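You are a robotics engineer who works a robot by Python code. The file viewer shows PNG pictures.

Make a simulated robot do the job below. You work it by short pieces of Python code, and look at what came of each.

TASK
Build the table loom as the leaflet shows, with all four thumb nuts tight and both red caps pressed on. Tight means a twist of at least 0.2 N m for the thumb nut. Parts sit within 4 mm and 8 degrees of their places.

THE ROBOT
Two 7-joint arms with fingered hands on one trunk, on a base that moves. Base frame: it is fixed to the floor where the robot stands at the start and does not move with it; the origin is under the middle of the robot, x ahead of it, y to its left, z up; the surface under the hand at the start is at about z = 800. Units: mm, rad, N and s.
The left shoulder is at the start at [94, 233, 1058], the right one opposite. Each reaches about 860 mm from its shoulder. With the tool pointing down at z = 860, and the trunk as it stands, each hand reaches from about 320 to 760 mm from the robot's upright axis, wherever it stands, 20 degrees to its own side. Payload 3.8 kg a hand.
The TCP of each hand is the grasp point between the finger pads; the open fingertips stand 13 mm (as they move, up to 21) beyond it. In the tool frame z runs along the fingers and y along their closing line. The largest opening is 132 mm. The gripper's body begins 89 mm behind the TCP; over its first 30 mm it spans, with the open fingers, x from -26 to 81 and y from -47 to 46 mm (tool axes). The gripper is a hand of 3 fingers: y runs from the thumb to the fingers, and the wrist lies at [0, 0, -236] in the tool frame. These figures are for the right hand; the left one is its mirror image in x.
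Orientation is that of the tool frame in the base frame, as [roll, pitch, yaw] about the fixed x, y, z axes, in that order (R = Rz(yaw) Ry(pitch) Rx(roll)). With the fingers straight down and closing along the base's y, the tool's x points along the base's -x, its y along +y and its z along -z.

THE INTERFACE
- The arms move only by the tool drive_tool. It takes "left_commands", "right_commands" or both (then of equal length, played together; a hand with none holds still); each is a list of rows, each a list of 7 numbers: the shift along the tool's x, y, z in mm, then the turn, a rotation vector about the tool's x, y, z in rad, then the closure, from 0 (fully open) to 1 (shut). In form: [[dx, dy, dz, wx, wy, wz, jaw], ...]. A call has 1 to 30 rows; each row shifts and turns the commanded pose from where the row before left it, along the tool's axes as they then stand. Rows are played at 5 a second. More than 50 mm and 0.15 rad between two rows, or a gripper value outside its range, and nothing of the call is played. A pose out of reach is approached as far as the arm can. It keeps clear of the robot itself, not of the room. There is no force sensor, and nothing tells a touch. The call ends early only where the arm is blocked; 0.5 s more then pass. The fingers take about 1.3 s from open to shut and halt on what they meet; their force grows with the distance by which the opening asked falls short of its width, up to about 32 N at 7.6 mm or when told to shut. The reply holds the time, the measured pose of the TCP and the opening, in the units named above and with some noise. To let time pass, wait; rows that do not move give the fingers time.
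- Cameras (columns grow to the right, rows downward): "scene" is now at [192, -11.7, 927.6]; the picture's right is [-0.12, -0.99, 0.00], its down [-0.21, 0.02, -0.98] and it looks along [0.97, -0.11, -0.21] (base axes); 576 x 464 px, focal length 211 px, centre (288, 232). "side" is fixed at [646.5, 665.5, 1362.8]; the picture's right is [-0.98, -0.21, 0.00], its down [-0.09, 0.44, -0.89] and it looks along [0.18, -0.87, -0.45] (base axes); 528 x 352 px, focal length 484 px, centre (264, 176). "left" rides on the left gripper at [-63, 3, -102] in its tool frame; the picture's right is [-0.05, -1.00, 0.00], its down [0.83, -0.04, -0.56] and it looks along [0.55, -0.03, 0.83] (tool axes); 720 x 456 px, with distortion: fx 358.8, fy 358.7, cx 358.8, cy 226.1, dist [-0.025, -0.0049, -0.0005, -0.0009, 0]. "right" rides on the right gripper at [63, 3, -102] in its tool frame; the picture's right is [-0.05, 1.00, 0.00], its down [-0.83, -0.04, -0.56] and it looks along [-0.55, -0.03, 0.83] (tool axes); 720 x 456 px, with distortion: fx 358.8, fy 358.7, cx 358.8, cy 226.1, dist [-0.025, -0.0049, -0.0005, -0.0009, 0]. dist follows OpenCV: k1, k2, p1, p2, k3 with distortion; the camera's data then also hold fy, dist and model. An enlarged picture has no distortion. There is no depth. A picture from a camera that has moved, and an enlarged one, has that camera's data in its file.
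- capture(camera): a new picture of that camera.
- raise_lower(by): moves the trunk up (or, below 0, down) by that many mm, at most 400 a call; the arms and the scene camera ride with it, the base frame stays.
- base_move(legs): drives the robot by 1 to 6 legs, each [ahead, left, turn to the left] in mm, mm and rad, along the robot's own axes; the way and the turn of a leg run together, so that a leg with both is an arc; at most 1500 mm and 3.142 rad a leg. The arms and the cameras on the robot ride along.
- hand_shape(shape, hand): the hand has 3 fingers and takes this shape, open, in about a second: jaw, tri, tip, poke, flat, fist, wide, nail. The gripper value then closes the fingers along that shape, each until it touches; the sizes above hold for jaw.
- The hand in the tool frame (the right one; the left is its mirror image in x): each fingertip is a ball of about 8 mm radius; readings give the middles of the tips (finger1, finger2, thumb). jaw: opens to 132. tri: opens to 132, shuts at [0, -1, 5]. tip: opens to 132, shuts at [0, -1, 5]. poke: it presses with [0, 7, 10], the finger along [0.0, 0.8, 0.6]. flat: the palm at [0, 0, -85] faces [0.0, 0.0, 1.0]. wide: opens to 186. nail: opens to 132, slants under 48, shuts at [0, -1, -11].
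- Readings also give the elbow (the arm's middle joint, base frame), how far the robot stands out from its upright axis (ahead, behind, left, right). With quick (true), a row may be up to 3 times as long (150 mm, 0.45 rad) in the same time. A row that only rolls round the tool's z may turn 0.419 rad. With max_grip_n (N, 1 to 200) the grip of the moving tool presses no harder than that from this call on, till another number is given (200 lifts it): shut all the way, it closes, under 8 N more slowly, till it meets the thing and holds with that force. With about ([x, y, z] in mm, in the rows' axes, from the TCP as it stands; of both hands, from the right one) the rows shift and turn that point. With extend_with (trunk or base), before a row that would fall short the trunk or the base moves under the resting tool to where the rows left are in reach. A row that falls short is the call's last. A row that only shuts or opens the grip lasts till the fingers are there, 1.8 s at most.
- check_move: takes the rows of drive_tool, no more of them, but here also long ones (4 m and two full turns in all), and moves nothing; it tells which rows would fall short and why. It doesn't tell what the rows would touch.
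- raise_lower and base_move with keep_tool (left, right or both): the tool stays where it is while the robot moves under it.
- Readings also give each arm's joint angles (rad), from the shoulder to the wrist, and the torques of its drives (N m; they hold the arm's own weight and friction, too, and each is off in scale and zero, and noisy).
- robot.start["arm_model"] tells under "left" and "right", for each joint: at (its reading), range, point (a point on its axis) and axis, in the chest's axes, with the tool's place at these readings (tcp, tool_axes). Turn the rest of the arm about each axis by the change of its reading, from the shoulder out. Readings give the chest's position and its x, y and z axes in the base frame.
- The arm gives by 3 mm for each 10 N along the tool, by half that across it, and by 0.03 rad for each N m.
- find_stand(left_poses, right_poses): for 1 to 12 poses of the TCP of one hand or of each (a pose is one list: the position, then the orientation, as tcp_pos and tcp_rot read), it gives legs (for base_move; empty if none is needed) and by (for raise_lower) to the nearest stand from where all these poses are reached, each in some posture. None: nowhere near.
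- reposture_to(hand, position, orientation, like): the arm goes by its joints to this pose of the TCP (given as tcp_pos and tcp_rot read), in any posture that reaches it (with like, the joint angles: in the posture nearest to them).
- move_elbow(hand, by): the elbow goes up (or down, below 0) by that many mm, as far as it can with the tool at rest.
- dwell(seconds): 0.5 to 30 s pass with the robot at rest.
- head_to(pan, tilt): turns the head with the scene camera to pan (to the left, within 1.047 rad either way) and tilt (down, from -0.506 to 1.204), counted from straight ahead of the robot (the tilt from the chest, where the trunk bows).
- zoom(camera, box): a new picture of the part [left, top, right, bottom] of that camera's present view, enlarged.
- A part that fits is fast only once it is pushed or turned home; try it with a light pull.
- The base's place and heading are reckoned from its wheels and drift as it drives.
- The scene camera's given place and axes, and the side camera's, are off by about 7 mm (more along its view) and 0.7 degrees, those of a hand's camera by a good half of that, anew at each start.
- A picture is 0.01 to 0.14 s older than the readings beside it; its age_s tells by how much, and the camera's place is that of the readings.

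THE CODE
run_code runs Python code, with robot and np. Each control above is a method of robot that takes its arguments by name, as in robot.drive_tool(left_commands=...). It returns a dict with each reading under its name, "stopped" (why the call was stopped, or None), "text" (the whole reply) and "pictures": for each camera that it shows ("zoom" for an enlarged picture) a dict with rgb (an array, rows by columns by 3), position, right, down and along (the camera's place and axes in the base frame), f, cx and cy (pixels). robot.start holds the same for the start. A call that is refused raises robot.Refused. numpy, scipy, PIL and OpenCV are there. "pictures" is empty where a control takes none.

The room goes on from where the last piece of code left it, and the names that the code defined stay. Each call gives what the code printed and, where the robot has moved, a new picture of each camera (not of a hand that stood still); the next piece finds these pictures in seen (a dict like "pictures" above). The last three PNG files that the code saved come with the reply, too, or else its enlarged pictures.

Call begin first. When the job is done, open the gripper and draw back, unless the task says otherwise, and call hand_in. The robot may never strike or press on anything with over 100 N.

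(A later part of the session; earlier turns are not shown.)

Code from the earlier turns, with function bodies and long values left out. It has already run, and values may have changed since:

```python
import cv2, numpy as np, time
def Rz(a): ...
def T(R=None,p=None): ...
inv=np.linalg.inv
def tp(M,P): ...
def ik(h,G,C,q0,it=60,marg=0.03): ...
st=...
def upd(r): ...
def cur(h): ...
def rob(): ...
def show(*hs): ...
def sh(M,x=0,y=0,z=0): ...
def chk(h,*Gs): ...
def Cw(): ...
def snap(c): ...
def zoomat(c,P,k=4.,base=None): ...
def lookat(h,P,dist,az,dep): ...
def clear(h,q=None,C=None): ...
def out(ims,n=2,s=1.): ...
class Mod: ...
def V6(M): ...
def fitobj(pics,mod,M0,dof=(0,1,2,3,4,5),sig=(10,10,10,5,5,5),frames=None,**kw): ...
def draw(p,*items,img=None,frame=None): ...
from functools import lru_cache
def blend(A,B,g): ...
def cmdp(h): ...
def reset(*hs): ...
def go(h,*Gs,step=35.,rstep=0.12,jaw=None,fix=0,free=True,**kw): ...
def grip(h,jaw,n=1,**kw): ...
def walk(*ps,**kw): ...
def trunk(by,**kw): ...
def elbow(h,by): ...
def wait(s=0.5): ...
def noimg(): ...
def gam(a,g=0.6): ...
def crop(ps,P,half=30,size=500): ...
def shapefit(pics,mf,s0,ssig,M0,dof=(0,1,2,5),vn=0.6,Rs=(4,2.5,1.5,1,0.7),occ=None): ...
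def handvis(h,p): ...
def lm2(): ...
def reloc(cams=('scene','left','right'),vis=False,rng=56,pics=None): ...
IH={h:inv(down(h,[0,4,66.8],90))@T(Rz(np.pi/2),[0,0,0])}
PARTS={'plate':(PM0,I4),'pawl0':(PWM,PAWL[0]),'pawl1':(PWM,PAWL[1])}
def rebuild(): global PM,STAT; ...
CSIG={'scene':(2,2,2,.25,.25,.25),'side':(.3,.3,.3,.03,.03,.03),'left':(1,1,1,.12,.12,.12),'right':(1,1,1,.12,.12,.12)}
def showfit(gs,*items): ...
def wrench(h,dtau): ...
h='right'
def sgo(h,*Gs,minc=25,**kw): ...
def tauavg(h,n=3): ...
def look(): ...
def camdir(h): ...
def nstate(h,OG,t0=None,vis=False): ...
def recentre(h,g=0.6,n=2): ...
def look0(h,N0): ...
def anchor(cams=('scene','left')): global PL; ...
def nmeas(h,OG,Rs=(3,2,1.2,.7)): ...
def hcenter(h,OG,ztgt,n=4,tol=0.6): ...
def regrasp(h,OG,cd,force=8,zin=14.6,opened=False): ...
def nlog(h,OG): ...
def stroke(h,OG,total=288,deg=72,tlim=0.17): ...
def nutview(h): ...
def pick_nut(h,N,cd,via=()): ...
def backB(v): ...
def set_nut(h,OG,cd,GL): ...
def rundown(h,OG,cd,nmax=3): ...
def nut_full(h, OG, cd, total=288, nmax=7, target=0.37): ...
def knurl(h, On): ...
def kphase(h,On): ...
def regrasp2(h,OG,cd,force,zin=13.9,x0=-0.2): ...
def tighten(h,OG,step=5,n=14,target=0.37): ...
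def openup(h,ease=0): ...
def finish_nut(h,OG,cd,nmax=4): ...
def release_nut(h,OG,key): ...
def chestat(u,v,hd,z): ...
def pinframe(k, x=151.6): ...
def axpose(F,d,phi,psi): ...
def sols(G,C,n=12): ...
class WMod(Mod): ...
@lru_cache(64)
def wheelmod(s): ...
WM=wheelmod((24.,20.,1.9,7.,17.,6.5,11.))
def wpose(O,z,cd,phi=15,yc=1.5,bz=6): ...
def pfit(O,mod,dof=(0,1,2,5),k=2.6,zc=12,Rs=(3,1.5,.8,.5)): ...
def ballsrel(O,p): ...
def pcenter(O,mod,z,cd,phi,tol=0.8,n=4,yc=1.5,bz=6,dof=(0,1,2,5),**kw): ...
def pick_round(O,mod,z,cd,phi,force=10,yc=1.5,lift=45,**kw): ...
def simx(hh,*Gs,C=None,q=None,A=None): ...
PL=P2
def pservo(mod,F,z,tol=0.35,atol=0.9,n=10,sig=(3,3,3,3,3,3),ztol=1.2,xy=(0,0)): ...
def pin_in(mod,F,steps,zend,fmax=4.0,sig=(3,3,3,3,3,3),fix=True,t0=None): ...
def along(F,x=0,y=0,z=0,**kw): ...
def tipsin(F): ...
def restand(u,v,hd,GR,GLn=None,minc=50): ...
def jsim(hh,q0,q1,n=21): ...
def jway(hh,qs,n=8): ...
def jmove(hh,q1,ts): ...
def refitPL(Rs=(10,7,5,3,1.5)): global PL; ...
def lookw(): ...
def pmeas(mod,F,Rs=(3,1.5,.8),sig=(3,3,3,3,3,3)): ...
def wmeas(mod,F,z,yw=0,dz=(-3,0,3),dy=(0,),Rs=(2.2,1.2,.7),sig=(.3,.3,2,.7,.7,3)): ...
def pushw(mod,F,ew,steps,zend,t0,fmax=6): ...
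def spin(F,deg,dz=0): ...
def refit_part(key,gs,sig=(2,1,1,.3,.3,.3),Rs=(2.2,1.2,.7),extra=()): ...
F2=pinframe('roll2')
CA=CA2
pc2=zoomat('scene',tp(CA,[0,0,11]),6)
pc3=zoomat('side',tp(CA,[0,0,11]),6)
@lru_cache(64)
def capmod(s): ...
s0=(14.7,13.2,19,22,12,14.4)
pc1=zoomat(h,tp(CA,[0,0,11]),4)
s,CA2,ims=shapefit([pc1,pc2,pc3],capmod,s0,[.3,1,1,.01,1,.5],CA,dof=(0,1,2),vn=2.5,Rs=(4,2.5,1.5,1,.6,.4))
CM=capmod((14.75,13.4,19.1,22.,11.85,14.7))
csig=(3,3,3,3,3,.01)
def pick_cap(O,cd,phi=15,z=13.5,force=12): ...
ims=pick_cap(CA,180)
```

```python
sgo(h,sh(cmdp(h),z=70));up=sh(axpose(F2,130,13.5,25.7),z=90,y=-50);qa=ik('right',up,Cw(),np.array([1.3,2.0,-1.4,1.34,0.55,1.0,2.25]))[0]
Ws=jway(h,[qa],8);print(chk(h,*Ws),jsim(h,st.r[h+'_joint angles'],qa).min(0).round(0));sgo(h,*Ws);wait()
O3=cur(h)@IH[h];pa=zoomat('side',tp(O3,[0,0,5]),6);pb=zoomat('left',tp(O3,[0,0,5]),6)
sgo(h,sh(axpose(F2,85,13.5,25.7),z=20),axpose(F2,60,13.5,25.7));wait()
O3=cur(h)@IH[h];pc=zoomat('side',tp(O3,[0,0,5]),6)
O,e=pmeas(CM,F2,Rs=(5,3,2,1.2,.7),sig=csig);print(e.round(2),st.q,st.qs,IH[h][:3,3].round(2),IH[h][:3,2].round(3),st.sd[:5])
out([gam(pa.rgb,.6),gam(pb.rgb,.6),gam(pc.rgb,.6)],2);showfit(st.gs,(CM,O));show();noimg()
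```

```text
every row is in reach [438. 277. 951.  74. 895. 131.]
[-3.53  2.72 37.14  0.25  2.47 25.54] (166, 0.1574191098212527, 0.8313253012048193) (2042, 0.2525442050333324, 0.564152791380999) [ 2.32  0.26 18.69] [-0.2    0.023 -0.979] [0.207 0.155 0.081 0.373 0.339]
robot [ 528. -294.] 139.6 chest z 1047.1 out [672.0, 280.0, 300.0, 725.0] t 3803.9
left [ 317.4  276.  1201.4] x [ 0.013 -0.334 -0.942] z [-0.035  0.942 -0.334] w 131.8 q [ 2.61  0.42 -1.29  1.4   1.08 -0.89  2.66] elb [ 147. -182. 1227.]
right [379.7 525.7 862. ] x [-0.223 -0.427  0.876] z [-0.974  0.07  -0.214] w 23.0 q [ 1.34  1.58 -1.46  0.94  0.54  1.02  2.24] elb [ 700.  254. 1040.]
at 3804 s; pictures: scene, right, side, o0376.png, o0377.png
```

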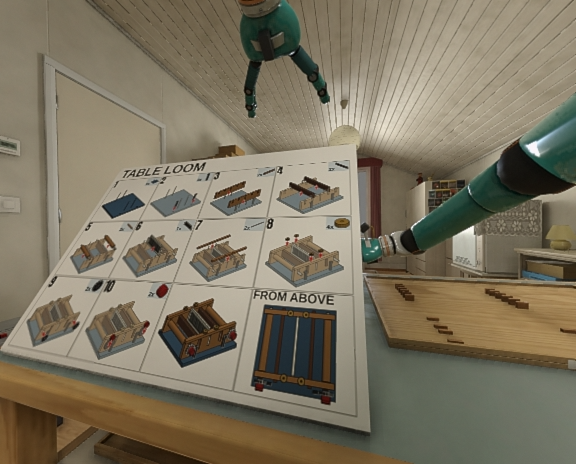

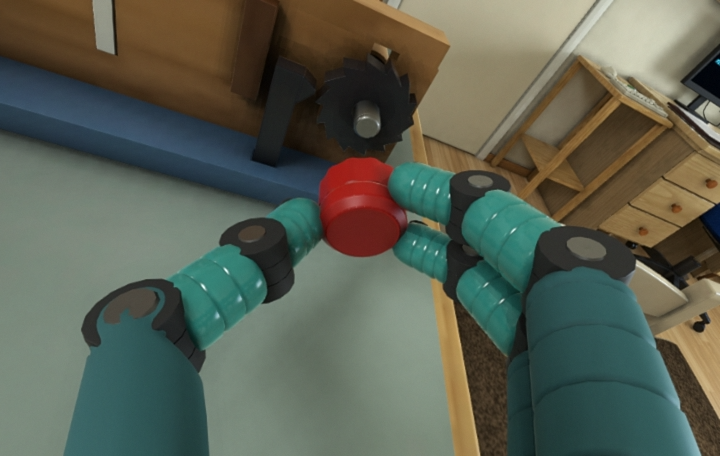

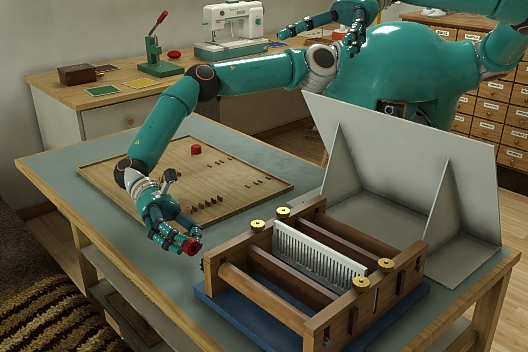

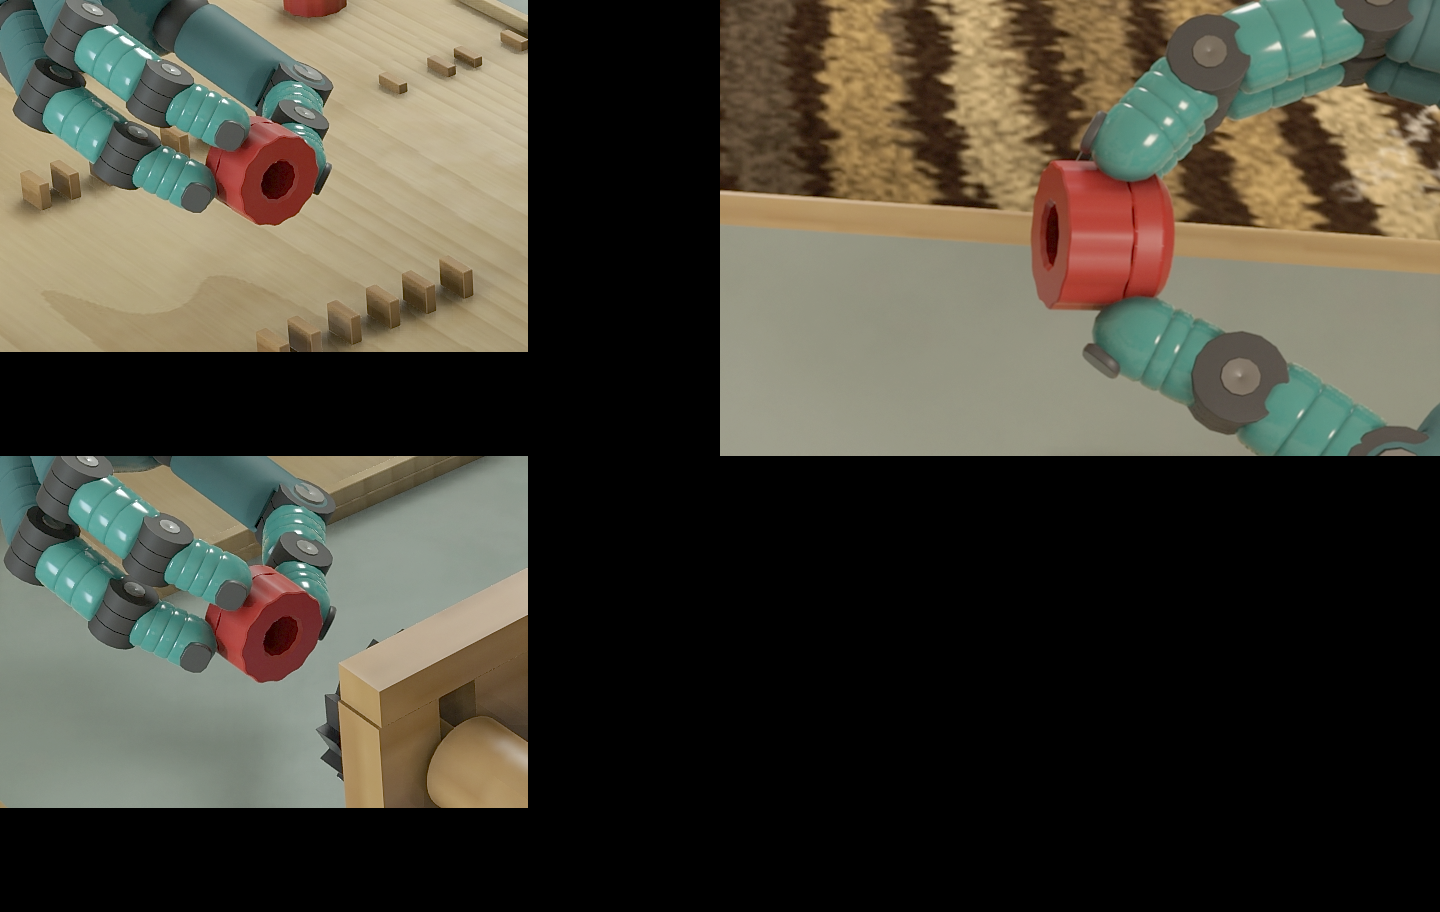

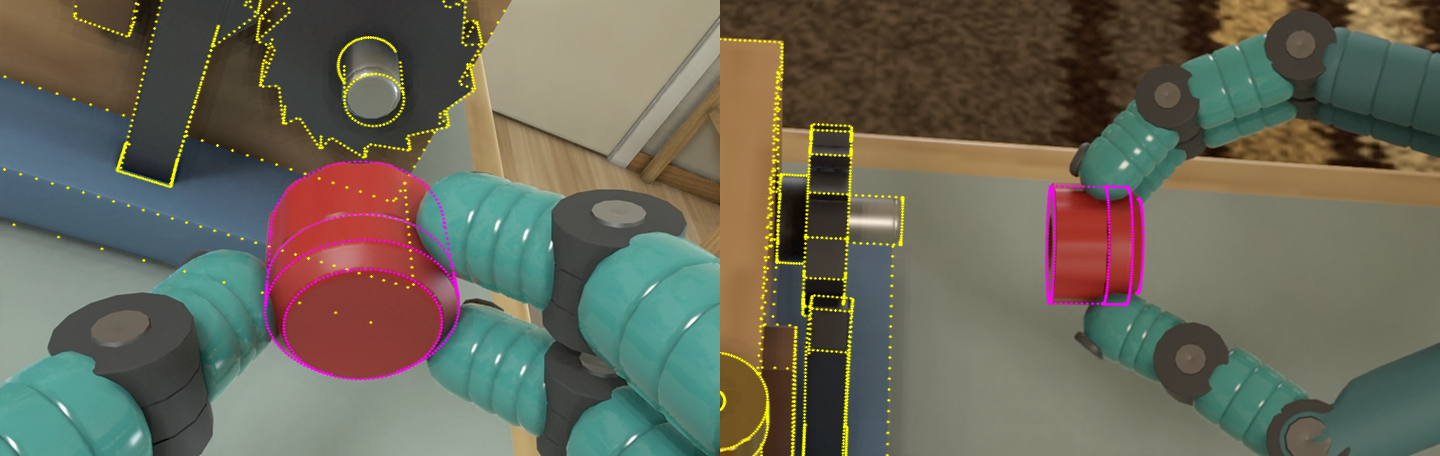

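```python
CM.circ([0,0,0],[0,0,1],6.5,16)
def _lookw():
    O=cur(h)@IH[h];P=tp(O,[0,0,6]);g=[[snap(h),zoomat(h,tp(O,[0,0,3]),2.2)]]
    if 'left' in st.cams: s0=snap('left');g.append([zoomat('left',tp(PL,[70,0,40]),2,s0),zoomat('left',P,6,s0)])
    if 'scene' in st.cams: s0=snap('scene');g.append([zoomat('scene',tp(PL,[140,0,30]),4,s0),zoomat('scene',P,6,s0)])
    if 'side' in st.cams: s0=snap('side');g.append([zoomat('side',tp(PL,[20,20,40]),2.3,s0),zoomat('side',P,6,s0)])
    return g
CSIG['side']=(1,1,1,.1,.1,.1);st.cams=('left','side')
O,e,ok=pservo(CM,F2,22,tol=0.8,n=3,sig=csig);print(st.sd[:5],st.cx.round(1));showfit(st.gs,(CM,O))
st.cams=('left',);O,e=pmeas(CM,F2,sig=csig);print('two views',e.round(2),IH[h][:3,3].round(2));noimg()
```

```text
e [-4.01  2.51 37.12  0.59  2.14 25.55] in=0.67/0.59
  e [ 0.74 -1.17 22.22  0.01  0.74 25.39] in=0.66/0.60
  e [ 0.   -1.5  23.3   0.09 -0.12 25.74] in=0.64/0.60
[0.106 0.099 0.063 0.295 0.283] [[ 0.1  0.3 -0.3  0.  -0.  -0.1]
 [-2.8  0.  -0.9  0.   0.3 -0.2]
 [-1.2 -0.4  0.1 -0.   0.1  0. ]]
two views [ 0.46 -1.28 23.21 -0.06 -0.32 25.7 ] [ 2.47  0.24 18.49]
at 3807 s; pictures: scene, right, side, o0379.png
```

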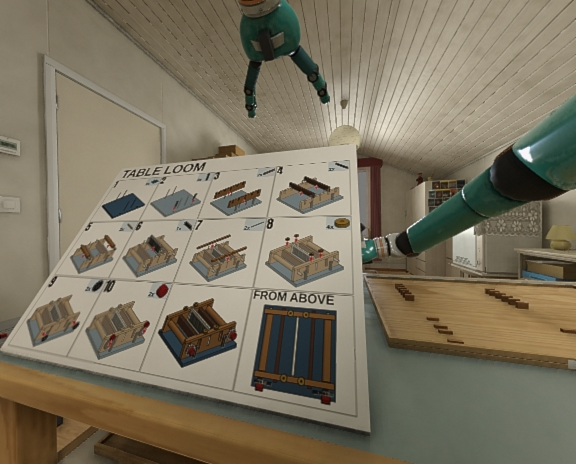

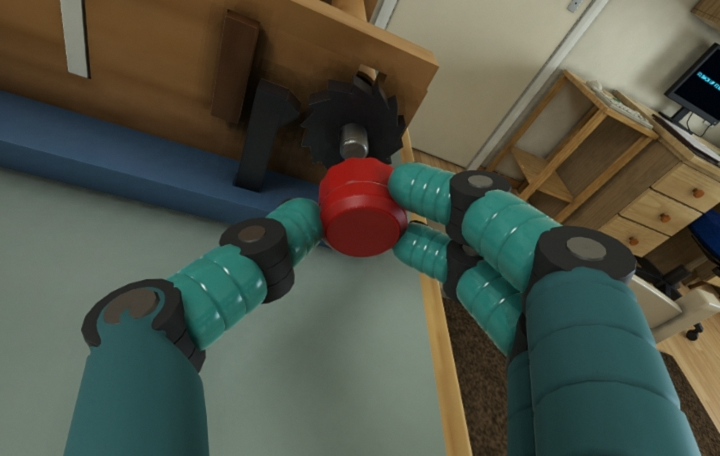

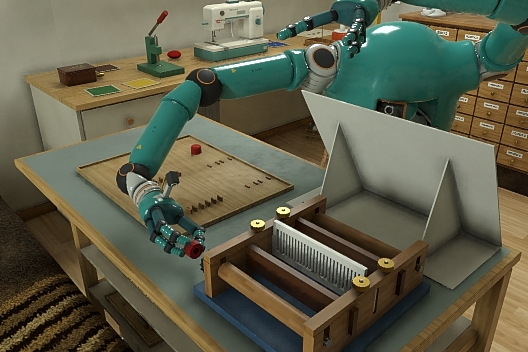

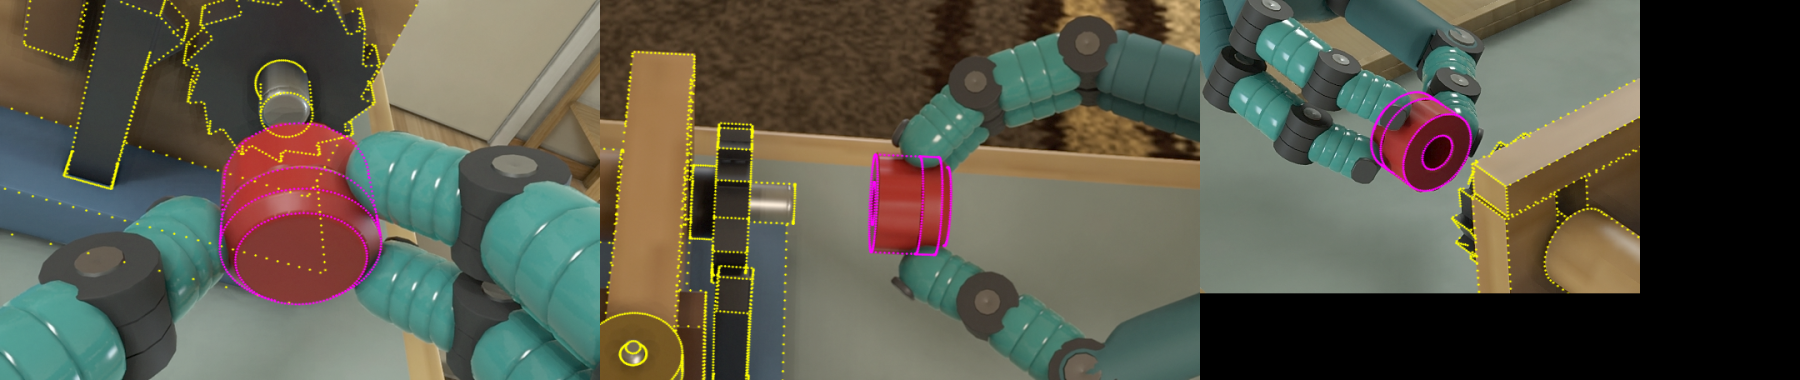

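```python
def loomshift(P,i=1):
    # where the loom point P lies as seen by the resting left camera
    p=st.gs[i][0];K=p.fix;p.fix=None;K0=p.pose();p.fix=K;return tp(K0@inv(K),P)-P
def cap_in(F,steps,zend,fmax=6.0,t0=None,xy=(0,0),fix=True,smax=1.5):
    if t0 is None: t0=tauavg(h,3)
    st.t0=t0;O,e=pmeas(CM,F,sig=csig)
    if getattr(st,'s0',None) is None: st.s0=loomshift(F[:3,3])
    for d in steps:
        d=min(d,e[2]-zend)
        if d<0.5: break
        r=np.array(xy)-e[:2];lat=r*0.6 if fix and np.hypot(*r)>0.45 and e[2]>-1.5 else np.zeros(2)
        along(F,*lat,-d,step=2.5);f=F[:3,:3].T@wrench(h,tauavg(h,2)-t0)[:3]
        O,e=pmeas(CM,F,sig=csig);s=F[:3,:3].T@(loomshift(F[:3,3])-st.s0)
        print('  e',e[:5].round(2),'IH',IH[h][:3,3].round(1),'F',f.round(1),'loom',s.round(1),'in=%.2f'%st.q[2])
        if f[2]>fmax or st.q[2]<0.5 or abs(s[2])>smax: print('  stop');break
    return O,e
O,e,ok=pservo(CM,F2,8,tol=0.8,n=3,sig=csig,xy=(.2,.35));O,e,ok=pservo(CM,F2,2.8,tol=0.4,n=9,sig=csig,xy=(.2,.35));st.s0=None
if ok: O,e=cap_in(F2,[1.8,1.8,1.8,1.8,1.8,1.8],-13.5,xy=(.2,.35))
showfit(st.gs,(CM,O));noimg()
```

```text
e [ 0.58 -1.24 23.27 -0.11 -0.36 25.63] in=0.76/0.56
  e [-0.68  1.09  7.83 -0.08 -0.05 25.5 ] in=0.78/0.58
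  e [-0.59 -0.03  8.48 -0.15 -0.13 25.52] in=0.75/0.57
  e [-0.59 -0.03  8.54 -0.12  0.07 25.47] in=0.80/0.57
  e [ 0.48 -0.64  3.98 -0.17 -0.12 25.44] in=0.76/0.57
  e [ 0.32  0.46  3.02 -0.11 -0.11 25.45] in=0.79/0.56
  e [-0.23  0.68  1.89 -0.75  1.46] IH [ 2.1  0.  18.5] F [-0.1 -0.1  0. ] loom [0.1 0.  0. ] in=0.86
  e [ 0.3   1.34  0.09 -0.1  -0.54] IH [ 2.6  0.1 18.2] F [-0.1  0.   0.2] loom [0.1 0.  0. ] in=0.77
  e [-0.07 -0.39 -2.17 -0.59  0.95] IH [ 2.1  0.2 18.4] F [-0.4 -0.7  0.1] loom [0.2 0.  0. ] in=0.82
  e [ 0.86  0.4  -4.15 -0.46  1.05] IH [ 2.3  0.2 18. ] F [-0.2  0.6  0.6] loom [0.4 0.1 0.1] in=0.79
  e [ 0.87  0.83 -5.05 -0.02  1.16] IH [ 2.5  0.  17.6] F [-0.2  0.   0.4] loom [0.5 0.  0.1] in=0.78
  e [ 0.02  1.3  -6.91  1.46  3.1 ] IH [ 1.5 -0.6 17.8] F [ 0.5 -0.4  1. ] loom [0.4 0.  0. ] in=0.80
at 3842 s; pictures: scene, right, side, o0381.png
```

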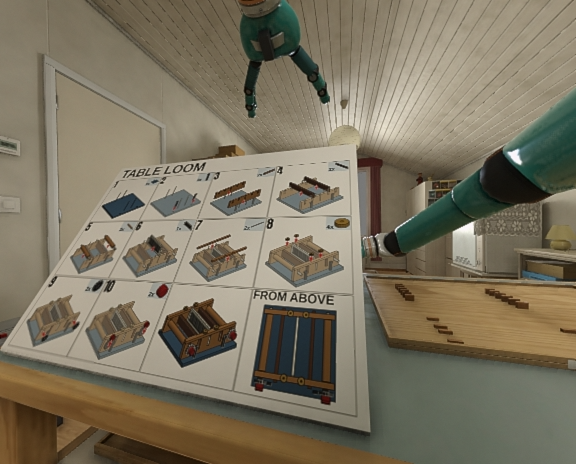

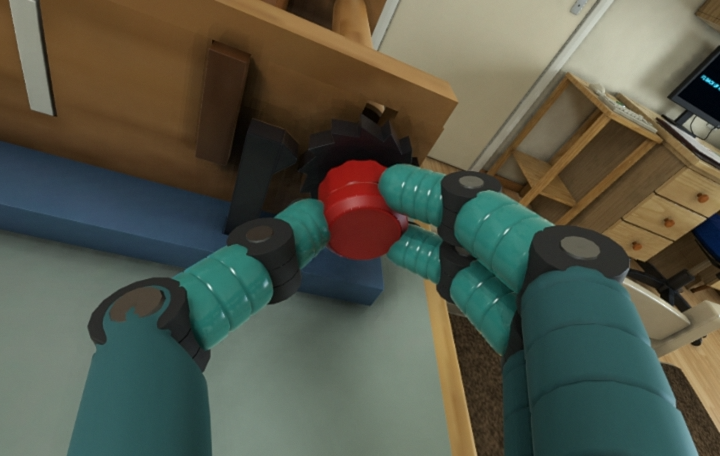

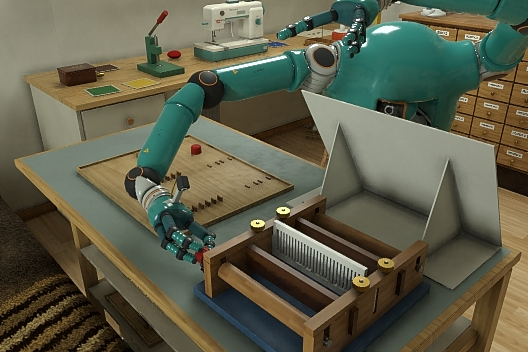

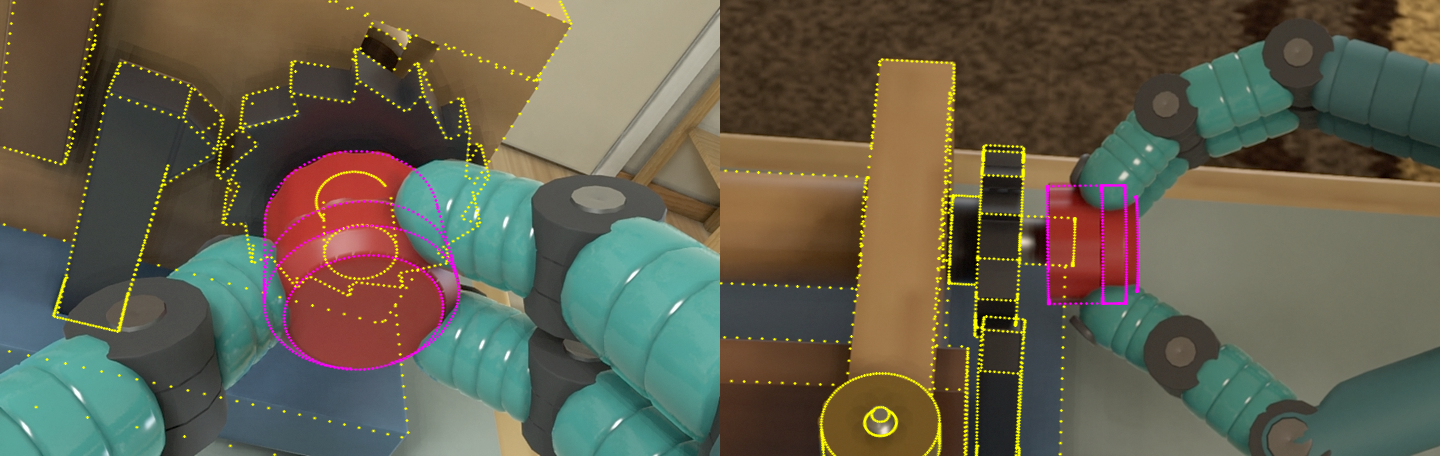

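```python
along(F2,y=-0.6);O,e=cap_in(F2,[1.5,1.5,1.5,1.5,1.5,1.5,1.5],-14.5,t0=st.t0,fmax=8,smax=1.0);showfit(st.gs,(CM,O));noimg()
```

```text
e [-0.16  0.67 -9.22  2.06  2.  ] IH [ 1.9 -0.8 17.6] F [2.3 1.1 1.8] loom [ 0.6  0.1 -0. ] in=0.76
  e [ -0.16   0.95 -10.85   0.93   1.01] IH [ 2.  -0.6 18.1] F [2.8 0.9 2.8] loom [0.6 0.1 0.1] in=0.78
  e [ -0.13   1.01 -12.38  -0.15   2.08] IH [ 1.7 -0.4 18.1] F [0.5 0.5 1.5] loom [0.7 0.1 0.1] in=0.79
  e [ -0.24   0.64 -13.59   0.56   3.31] IH [ 1.4 -0.4 18.3] F [0.4 0.1 3. ] loom [0.6 0.  0.1] in=0.78
  e [  0.17   0.86 -13.76   0.05   2.53] IH [ 1.6 -0.2 17.8] F [0.2 0.4 4.4] loom [0.7 0.1 0.1] in=0.83
  e [  0.2    0.9  -13.72  -0.06   2.49] IH [ 1.6 -0.3 17.8] F [0.2 0.3 4.3] loom [0.7 0.1 0.1] in=0.81
  e [  0.38  -0.03 -13.77  -0.96   1.79] IH [ 1.6  0.1 17.3] F [1.6 1.4 6.6] loom [ 1.  -0.7  0.8] in=0.78
at 3873 s; pictures: scene, right, side, o0383.png
```

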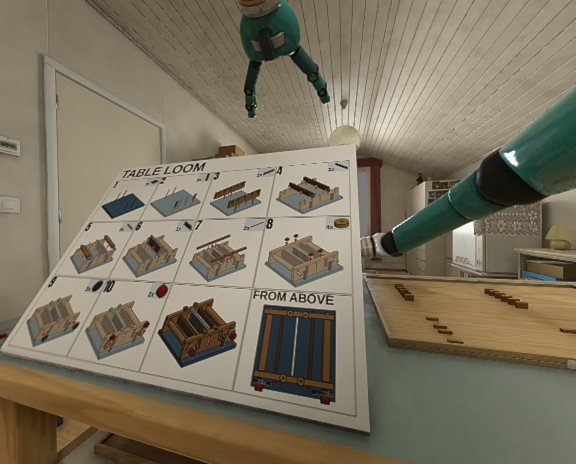

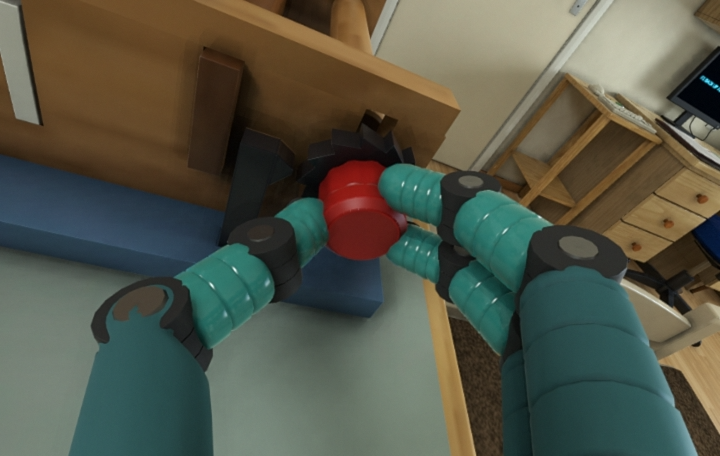

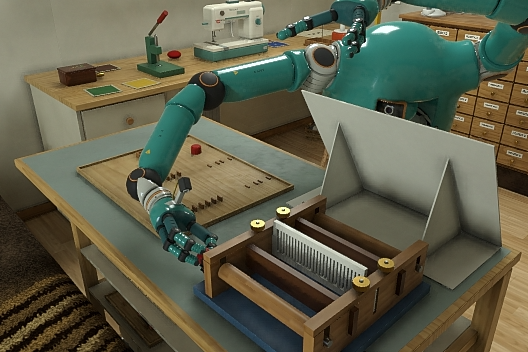

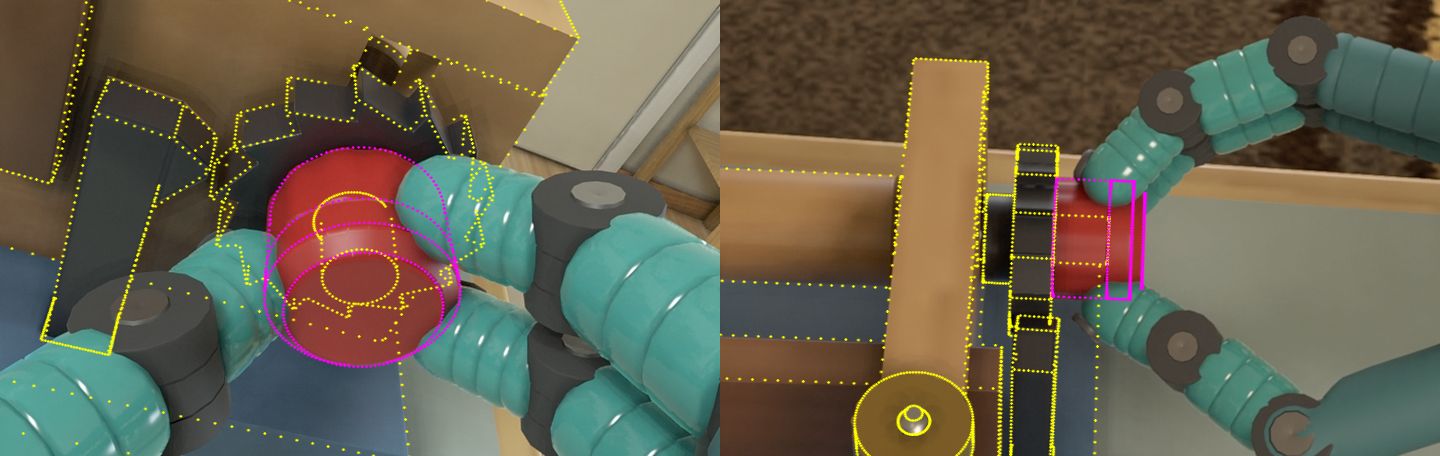

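```python
def pulltest(F,t0,steps,fmin=-4.5):
    for d in steps:
        along(F,z=d,step=2);f=F[:3,:3].T@wrench(h,tauavg(h,3)-t0)[:3]
        O,e=pmeas(CM,F,sig=csig);s=F[:3,:3].T@(loomshift(F[:3,3])-st.s0)
        print('  e',e[:5].round(2),'IH',IH[h][:3,3].round(1),'F',f.round(1),'loom',s.round(1),'lag',(F[:3,:3].T@(cur(h)[:3,3]-cmdp(h)[:3,3])).round(1),'in=%.2f'%st.q[2])
        if f[2]<fmin or e[2]>-9.5: break
    return O,e
O,e=pulltest(F2,st.t0,[2,1.5,1.5,1.5,1.5,1.5,1.5]);showfit(st.gs,(CM,O));noimg()
```

```text
e [  0.22   0.49 -13.85  -0.24   1.92] IH [ 1.6 -0.2 17.6] F [-0.1  0.4  3.7] loom [ 1.  -0.6  0.8] lag [-1.  -0.9  0.4] in=0.78
  e [  0.34   0.02 -12.59  -0.22   0.77] IH [ 1.7 -0.2 18. ] F [-0.1  0.8  0.3] loom [ 1.1 -0.4  0. ] lag [ 0.3 -1.3  1.5] in=0.71
  e [  0.55   0.04 -11.82  -0.18   0.74] IH [ 1.9 -0.1 17.9] F [-0.2  1.7 -1. ] loom [ 0.7 -0.6 -0.2] lag [ 0.3 -1.4  0.7] in=0.68
  e [  0.67   0.05 -11.82  -0.33   0.79] IH [ 2.1 -0.  17.9] F [ 0.9  0.7 -2.4] loom [ 0.7 -0.6 -0.1] lag [-1.1 -2.1 -0.9] in=0.72
  e [  0.83   0.43 -11.76  -0.56   0.33] IH [ 2.1  0.1 18.3] F [-0.5 -0.7 -5. ] loom [ 0.9 -0.5 -0.1] lag [-1.  -1.9 -1.9] in=0.67
at 3902 s; pictures: scene, side, o0385.png
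```

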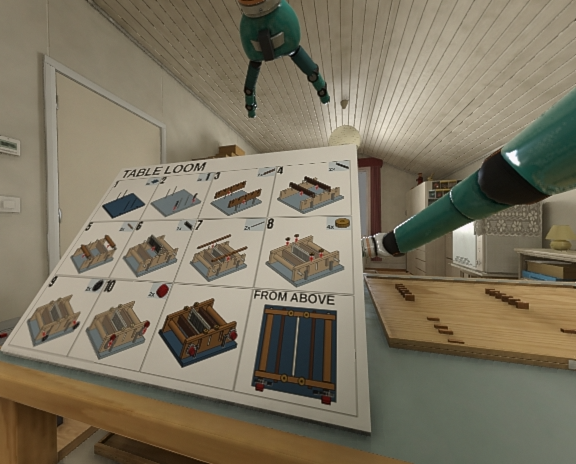

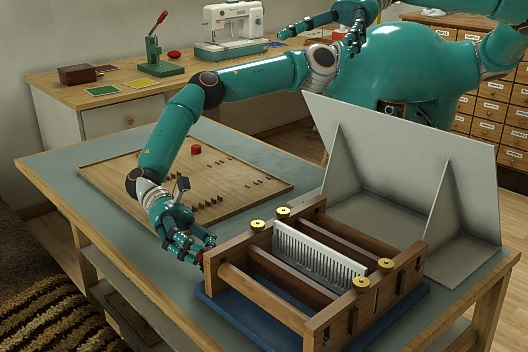

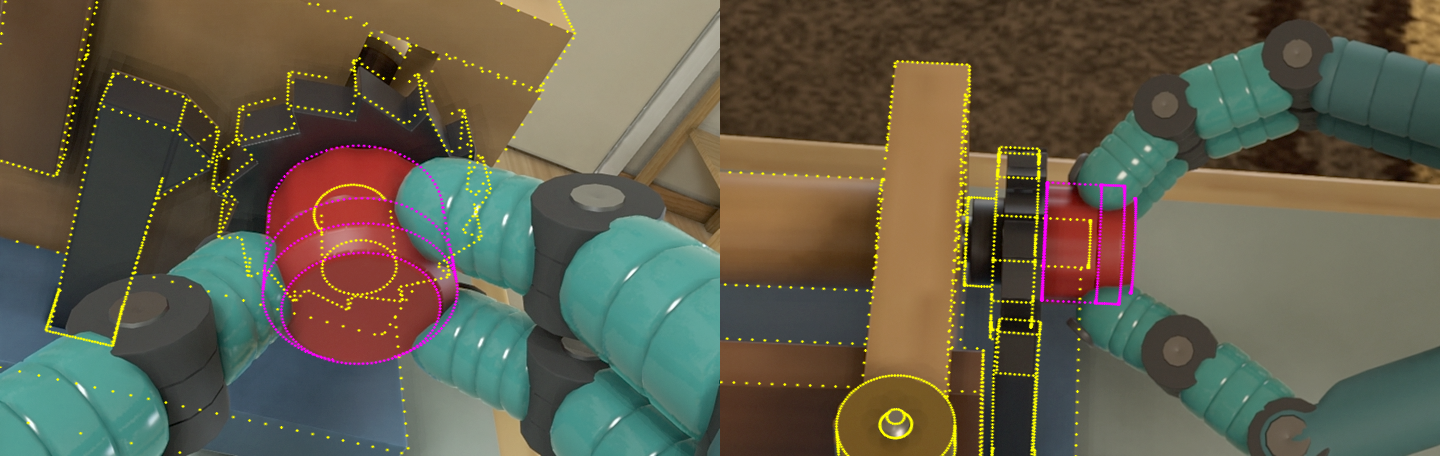

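```python
along(F2,z=-4,step=2);O,e=cap_in(F2,[1.5,1.5,1.5,1.5],-16,t0=st.t0,fmax=5.5,smax=1.5)
O,e=pulltest(F2,st.t0,[2,1.2],fmin=-0.5)
grip(h,0.68);wait();reset(h);along(F2,z=32);wait()
O,ec=wmeas(CM,F2,-13,0,dz=(-1,1),sig=(1,1,2,2,2,.01));print(ec.round(2),(inv(PL)@O)[:3,3].round(2),st.q)
Ow,ew=wmeas(WM,F2,-30.5,47,dz=(0,),dy=(-8,-4,0,4,8),sig=(.7,.7,2,1,1,3));print(ew.round(2),(inv(PL)@Ow)[:3,3].round(2),st.q)
PARTS['wheel2']=(WM,inv(PL)@Ow);PARTS['cap2']=(CM,inv(PL)@O);rebuild();showfit(st.gs);noimg()
```

```text
e [  0.3    0.64 -13.99   0.79   1.35] IH [ 1.8 -0.6 18. ] F [-0.4 -0.5  3.5] loom [ 0.7 -0.5 -0.2] in=0.79
  e [  0.26   0.48 -14.     0.68   1.38] IH [ 1.7 -0.3 18. ] F [-0.3 -0.5  4.6] loom [ 0.7 -0.5 -0.1] in=0.79
  e [  0.12   0.47 -14.09   0.88   1.51] IH [ 1.5 -0.1 17.7] F [-0.2  0.1  7.4] loom [ 1.4 -0.6 -0. ] in=0.81
  stop
  e [  0.16   0.65 -14.13   1.11   1.38] IH [ 1.6 -0.2 17.4] F [-0.1  0.1  5.2] loom [ 1.3 -0.6 -0. ] lag [-0.2 -1.   1.8] in=0.79
  e [  0.15   0.65 -14.05   0.85   1.61] IH [ 1.5 -0.2 17.5] F [-0.1  0.5  3.8] loom [ 1.3 -0.5 -0. ] lag [-0.2 -1.1  0.7] in=0.81
[  0.03   0.66 -13.91   0.78   1.79   0.01] [137.5  117.94  46.22] (187, 0.1580841437573288, 0.8074866310160428)
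[ -0.28   0.21 -30.95   0.48  -0.4   46.01] [120.46 118.39  45.87] (116, 0.13997967334937464, 0.8275862068965517)
at 3932 s; pictures: scene, right, side, o0387.png
```

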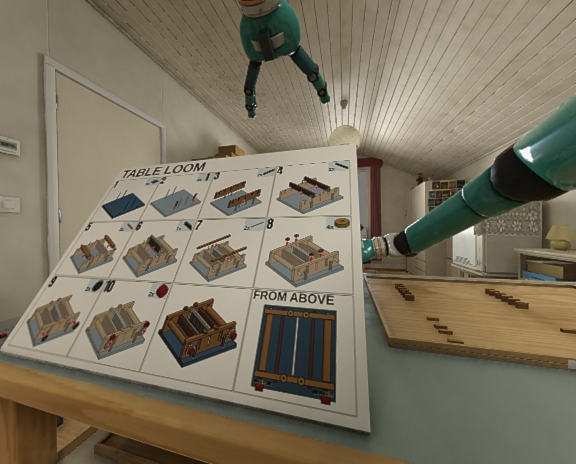

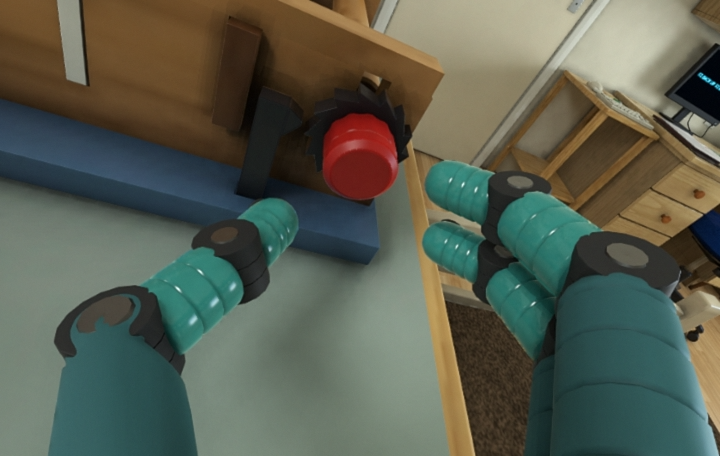

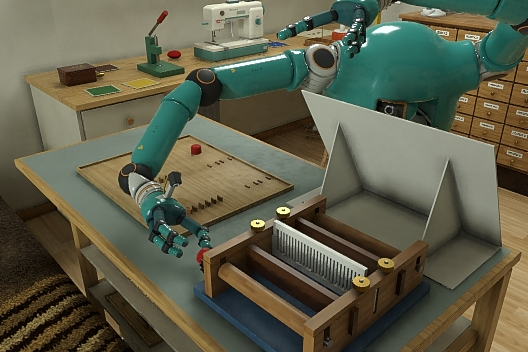

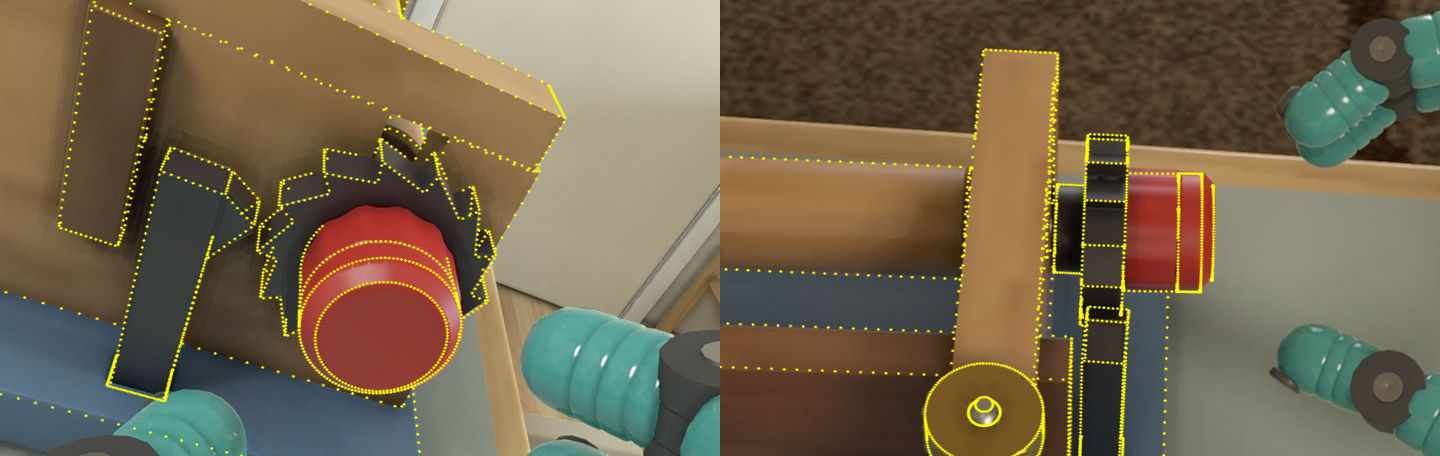

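```python
F1=pinframe('roll1');CB=T(np.eye(3),[826,210,808.4])
up=sh(axpose(F2,130,13.5,25.7),z=100,y=-50);o=simx(h,up);qa=o[-1][2]
for cd in (60,90,120,150):
    Gc=wpose(CB,135,cd,bz=4.8);r=ik('right',Gc,Cw(),np.array([1.2,2.3,-1.2,2.1,-1.06,1.2,1.1]));print(cd,r[0].round(2),round(r[1],2),jsim(h,qa,r[0],11).min(0).round(0))
    simx(h,wpose(CB,14,cd,bz=4.8),q=r[0],A=Gc)
G1=sh(axpose(F1,150,13.5,0),z=90,y=50)
for q0 in ([1.34,1.85,-1.93,1.91,1.21,0.74,1.77],[0.9,2.0,-1.3,2.0,1.2,0.7,1.5]):
    r=ik('right',G1,Cw(),np.array(q0));print(r[0].round(2),r[1].round(2));simx(h,sh(axpose(F1,70,13.5,0),z=5,y=8),axpose(F1,0,13.5,0),q=r[0],A=G1)
for dist,az,dep in ((470,-90,104),(470,-90,100)):
    GL=lookat('left',F1[:3,3],dist,az,dep);print(GL[:3,3].round(0));simx('left',GL)
noimg()
```

```text
err 0.0 clr 160 [ 1.29  1.99 -1.4   1.33  0.57  1.01  2.27] elb [ 780.  205. 1134.] low 950
60 [ 2.18  2.54 -1.44  2.09 -1.49  1.98  2.97] 109.98 [450. 263. 946. 132. 913. 168.]
   err 196.1 clr 170 [ 0.23  2.54 -1.71  2.35 -1.53 -0.48  2.97] elb [ 706.  144. 1271.] low 939
90 [ 2.25  2.54 -1.43  1.97 -1.45  1.98  2.36] 125.64 [450. 284. 965. 126. 914. 162.]
   err 218.0 clr 150 [-0.34  2.54 -1.5   2.34 -1.53 -0.99  2.55] elb [ 646.  197. 1221.] low 957
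120 [ 2.21  2.54 -1.38  1.82 -1.34  1.98  1.71] 137.99 [452. 302. 965. 127. 914. 152.]
   err 217.3 clr 141 [-0.46  2.54 -1.48  2.24  1.48  1.18 -0.97] elb [ 638.  207. 1206.] low 969
150 [ 2.16  2.54 -1.61  1.86 -1.31  1.68  1.19] 150.19 [455. 313. 919. 155. 884. 187.]
   err 45.8 clr 130 [-0.42  2.54 -1.49  2.12  1.3   1.22 -1.31] elb [ 641.  204. 1211.] low 968
[ 1.44  2.28 -1.65  1.84  0.59  0.97  2.51] 0.0
   err 0.0 clr 49 [ 1.53  2.06 -1.8   2.    0.84  0.72  2.1 ] elb [ 800.  189. 1139.] low 860
   err 0.0 clr 26 [ 1.6   1.91 -1.76  2.03  1.02  0.55  1.97] elb [ 767.  218. 1116.] low 853
[ 0.85  2.3  -1.27  1.84  0.87  1.12  2.31] 0.0
   err 0.0 clr 49 [ 0.88  2.06 -1.21  2.    0.99  0.79  2.02] elb [ 781.  196. 1153.] low 857
   err 0.0 clr 26 [ 0.96  1.91 -1.1   2.02  1.04  0.54  1.98] elb [ 770.  217. 1114.] low 853
[ 319.  209. 1204.]
   err 0.0 clr 104 [ 2.72  0.45 -1.22  1.25  1.64 -1.21  2.27] elb [ 162. -199. 1261.] low 991
[ 319.  233. 1208.]
   err 0.0 clr 115 [ 2.75  0.32 -1.21  0.97  1.71 -1.28  2.1 ] elb [ 199. -176. 1258.] low 992
at 3932 s; pictures: none, as the robot has not moved
```

```python
sgo(h,up);sgo(h,sh(up,z=50,y=-30));sgo('left',sh(cmdp('left'),z=25,y=-60))
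def ride(u,v,hd,minc=50):
    B0=rob();B1=T(Rz(np.radians(hd)),[u,v,0]);Cr=inv(B0)@Cw();cl=[]
    for t in np.linspace(0,1,12):
        Bt=blend(B0,B1,t) if 0<t<1 else (B0 if t==0 else B1);cl.append([clear(hh,np.array(st.r[hh+'_joint angles']),Bt@Cr) for hh in ('right','left')])
    print('clearance on the way',np.min(cl,0))
    if np.min(cl)<minc: raise Exception('too near')
    walk((u,v,hd));reset('right','left')
trunk(1092-st.r['chest position'][2]);ride(690,-308,115);r=upd(robot.head_to(pan=0.1,tilt=-0.1));reloc(rng=16);show()
GL=lookat('left',F1[:3,3],470,-72,104);simx('left',sh(GL,z=50,x=150),GL)
qa=np.array(st.r[h+'_joint angles'])
for cd in (120,150,180):
    Gc=wpose(CB,135,cd,bz=4.8);r=ik('right',Gc,Cw(),np.array([1.2,2.0,-1.2,2.1,-1.06,1.2,1.1]));print(cd,r[0].round(2),round(r[1],2),jsim(h,qa,r[0],11).min(0).round(0))
    simx(h,wpose(CB,14,cd,bz=4.8),q=r[0],A=Gc)
for q0 in ([1.34,1.85,-1.93,1.91,1.21,0.74,1.77],[1.5,1.2,-1.4,1.4,0.2,0.6,2.6]):
    r=ik('right',G1,Cw(),np.array(q0));print(r[0].round(2),r[1].round(2));simx(h,sh(axpose(F1,70,13.5,0),z=5,y=8),axpose(F1,0,13.5,0),q=r[0],A=G1)
noimg()
```

```text
clearance on the way [202.439 120.921]
reloc dx 4.3 dy -1.9 da 0.03 n=375 med=0.81 in=0.22 peak 1.31
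robot [ 685. -313.] 115.9 chest z 1092.9 out [572.0, 280.0, 313.0, 713.0] t 3939.4
left [ 697.9  242.8 1271.8] x [-0.122 -0.305 -0.944] z [ 0.35   0.877 -0.329] w 131.8 q [ 2.11  0.16 -0.52  1.57  0.65 -1.48  2.26] elb [ 407.  -18. 1140.]
right [ 916.1  403.1 1060.4] x [-0.378 -0.301  0.876] z [-0.864  0.455 -0.216] w 42.3 q [ 0.79  2.11 -0.97  1.45  0.66  0.98  2.29] elb [1116.   17. 1222.]
   err 0.1 clr 135 [ 2.32  0.5  -0.73  1.47  0.99 -1.96  2.65] elb [ 333.  -58. 1231.] low 1033
   err 0.0 clr 102 [ 2.05  0.82 -0.65  1.66  1.02 -1.83  2.47] elb [ 223. -106. 1173.] low 1028
120 [ 1.34  2.04 -0.79  2.32 -1.37  1.21  2.28] 0.0 [808. 183. 935. 304. 892.  71.]
   err 0.0 clr 317 [ 1.14  1.89 -0.98  2.35 -1.77  0.99  2.45] elb [1114.   56. 1170.] low 989
150 [ 1.38  2.07 -0.89  2.23 -1.21  1.15  1.59] 0.0 [813. 196. 943. 308. 898.  81.]
   err 0.0 clr 335 [ 1.19  1.93 -1.07  2.26 -1.55  0.87  1.71] elb [1118.   48. 1179.] low 989
180 [ 1.43  2.01 -0.95  2.12 -1.09  1.23  0.96] 0.02 [810. 201. 947. 309. 905.  82.]
   err 0.1 clr 354 [ 1.26  1.9  -1.13  2.15 -1.33  0.93  0.99] elb [1115.   55. 1173.] low 990
[ 1.96  1.15 -1.89  1.37  0.58  0.63  2.63] 0.0
   err 0.1 clr 49 [ 1.77  0.92 -1.74  1.31  0.69  0.47  2.41] elb [ 861.  191. 1070.] low 858
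   err 0.0 clr 26 [ 1.8   0.72 -1.74  1.13  0.7   0.44  2.45] elb [ 798.  183. 1057.] low 855
[ 1.75  1.17 -1.53  1.38  0.17  0.56  2.91] 0.0
   err 0.1 clr 49 [ 1.6   0.92 -1.44  1.31  0.2   0.4   2.75] elb [ 878.  185. 1032.] low 858
   err 0.0 clr 26 [ 1.66  0.72 -1.47  1.13  0.2   0.37  2.77] elb [ 811.  179. 1022.] low 852
at 3939 s; pictures: scene, right, left, side
```

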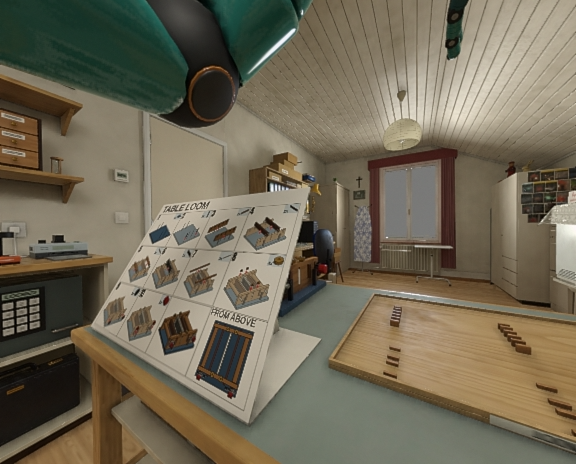

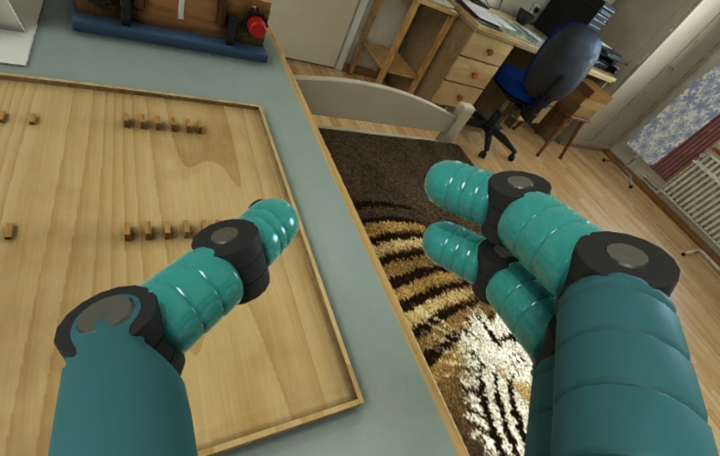

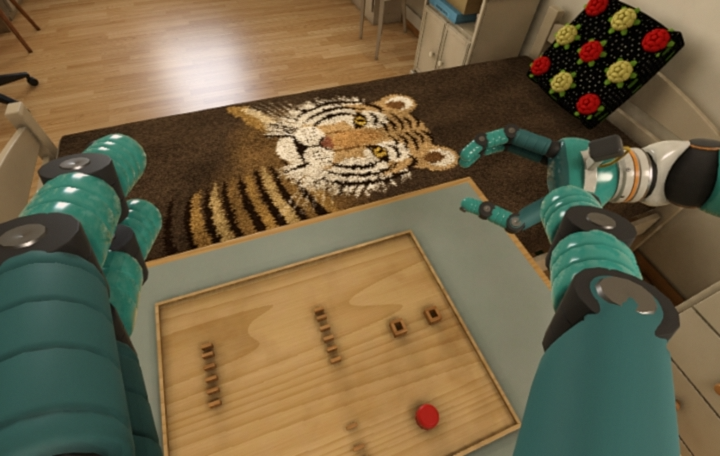

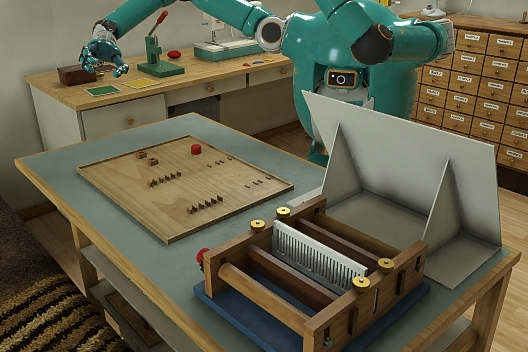

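```python
elbow('left',70);sgo('left',sh(GL,z=50,x=150));print(clear('left'));sgo('left',GL);print(clear('left'))
Gc=wpose(CB,135,150,bz=4.8);qc=ik('right',Gc,Cw(),np.array([1.38,2.07,-0.89,2.23,-1.21,1.15,1.59]))[0]
Ws=jway(h,[qc],8);print(chk(h,*Ws));sgo(h,*Ws);sgo(h,wpose(CB,60,150,bz=4.8));wait();show()
CB2,p=pfit(CB,CM,dof=(0,1),Rs=(9,7,5,3,1.5,.8),k=3);print(CB2[:3,3],st.q);out([draw(p,(CM,CB2))],1);noimg()
```

```text
155.80139919213437
106.97904568152495
every row is in reach
robot [ 685. -313.] 115.9 chest z 1096.2 out [650.0, 280.0, 415.0, 595.0] t 3951.6
left [ 343.   210.2 1210.4] x [ 0.205 -0.64  -0.741] z [-0.227  0.705 -0.672] w 131.8 q [ 2.12  0.89 -0.78  1.65  1.11 -1.74  2.52] elb [ 216. -123. 1202.]
right [826.5 207.7 874.6] x [ 0.835 -0.485 -0.259] z [-0.223  0.132 -0.966] w 42.3 q [ 0.46  2.15 -0.31  2.24 -1.27  0.76  1.6 ] elb [1093.   28. 1245.]
[813.215 211.351 808.4  ] (130, 0.15874482534736933, 0.7538461538461538)
at 3952 s; pictures: scene, right, left, side, o0391.png
```

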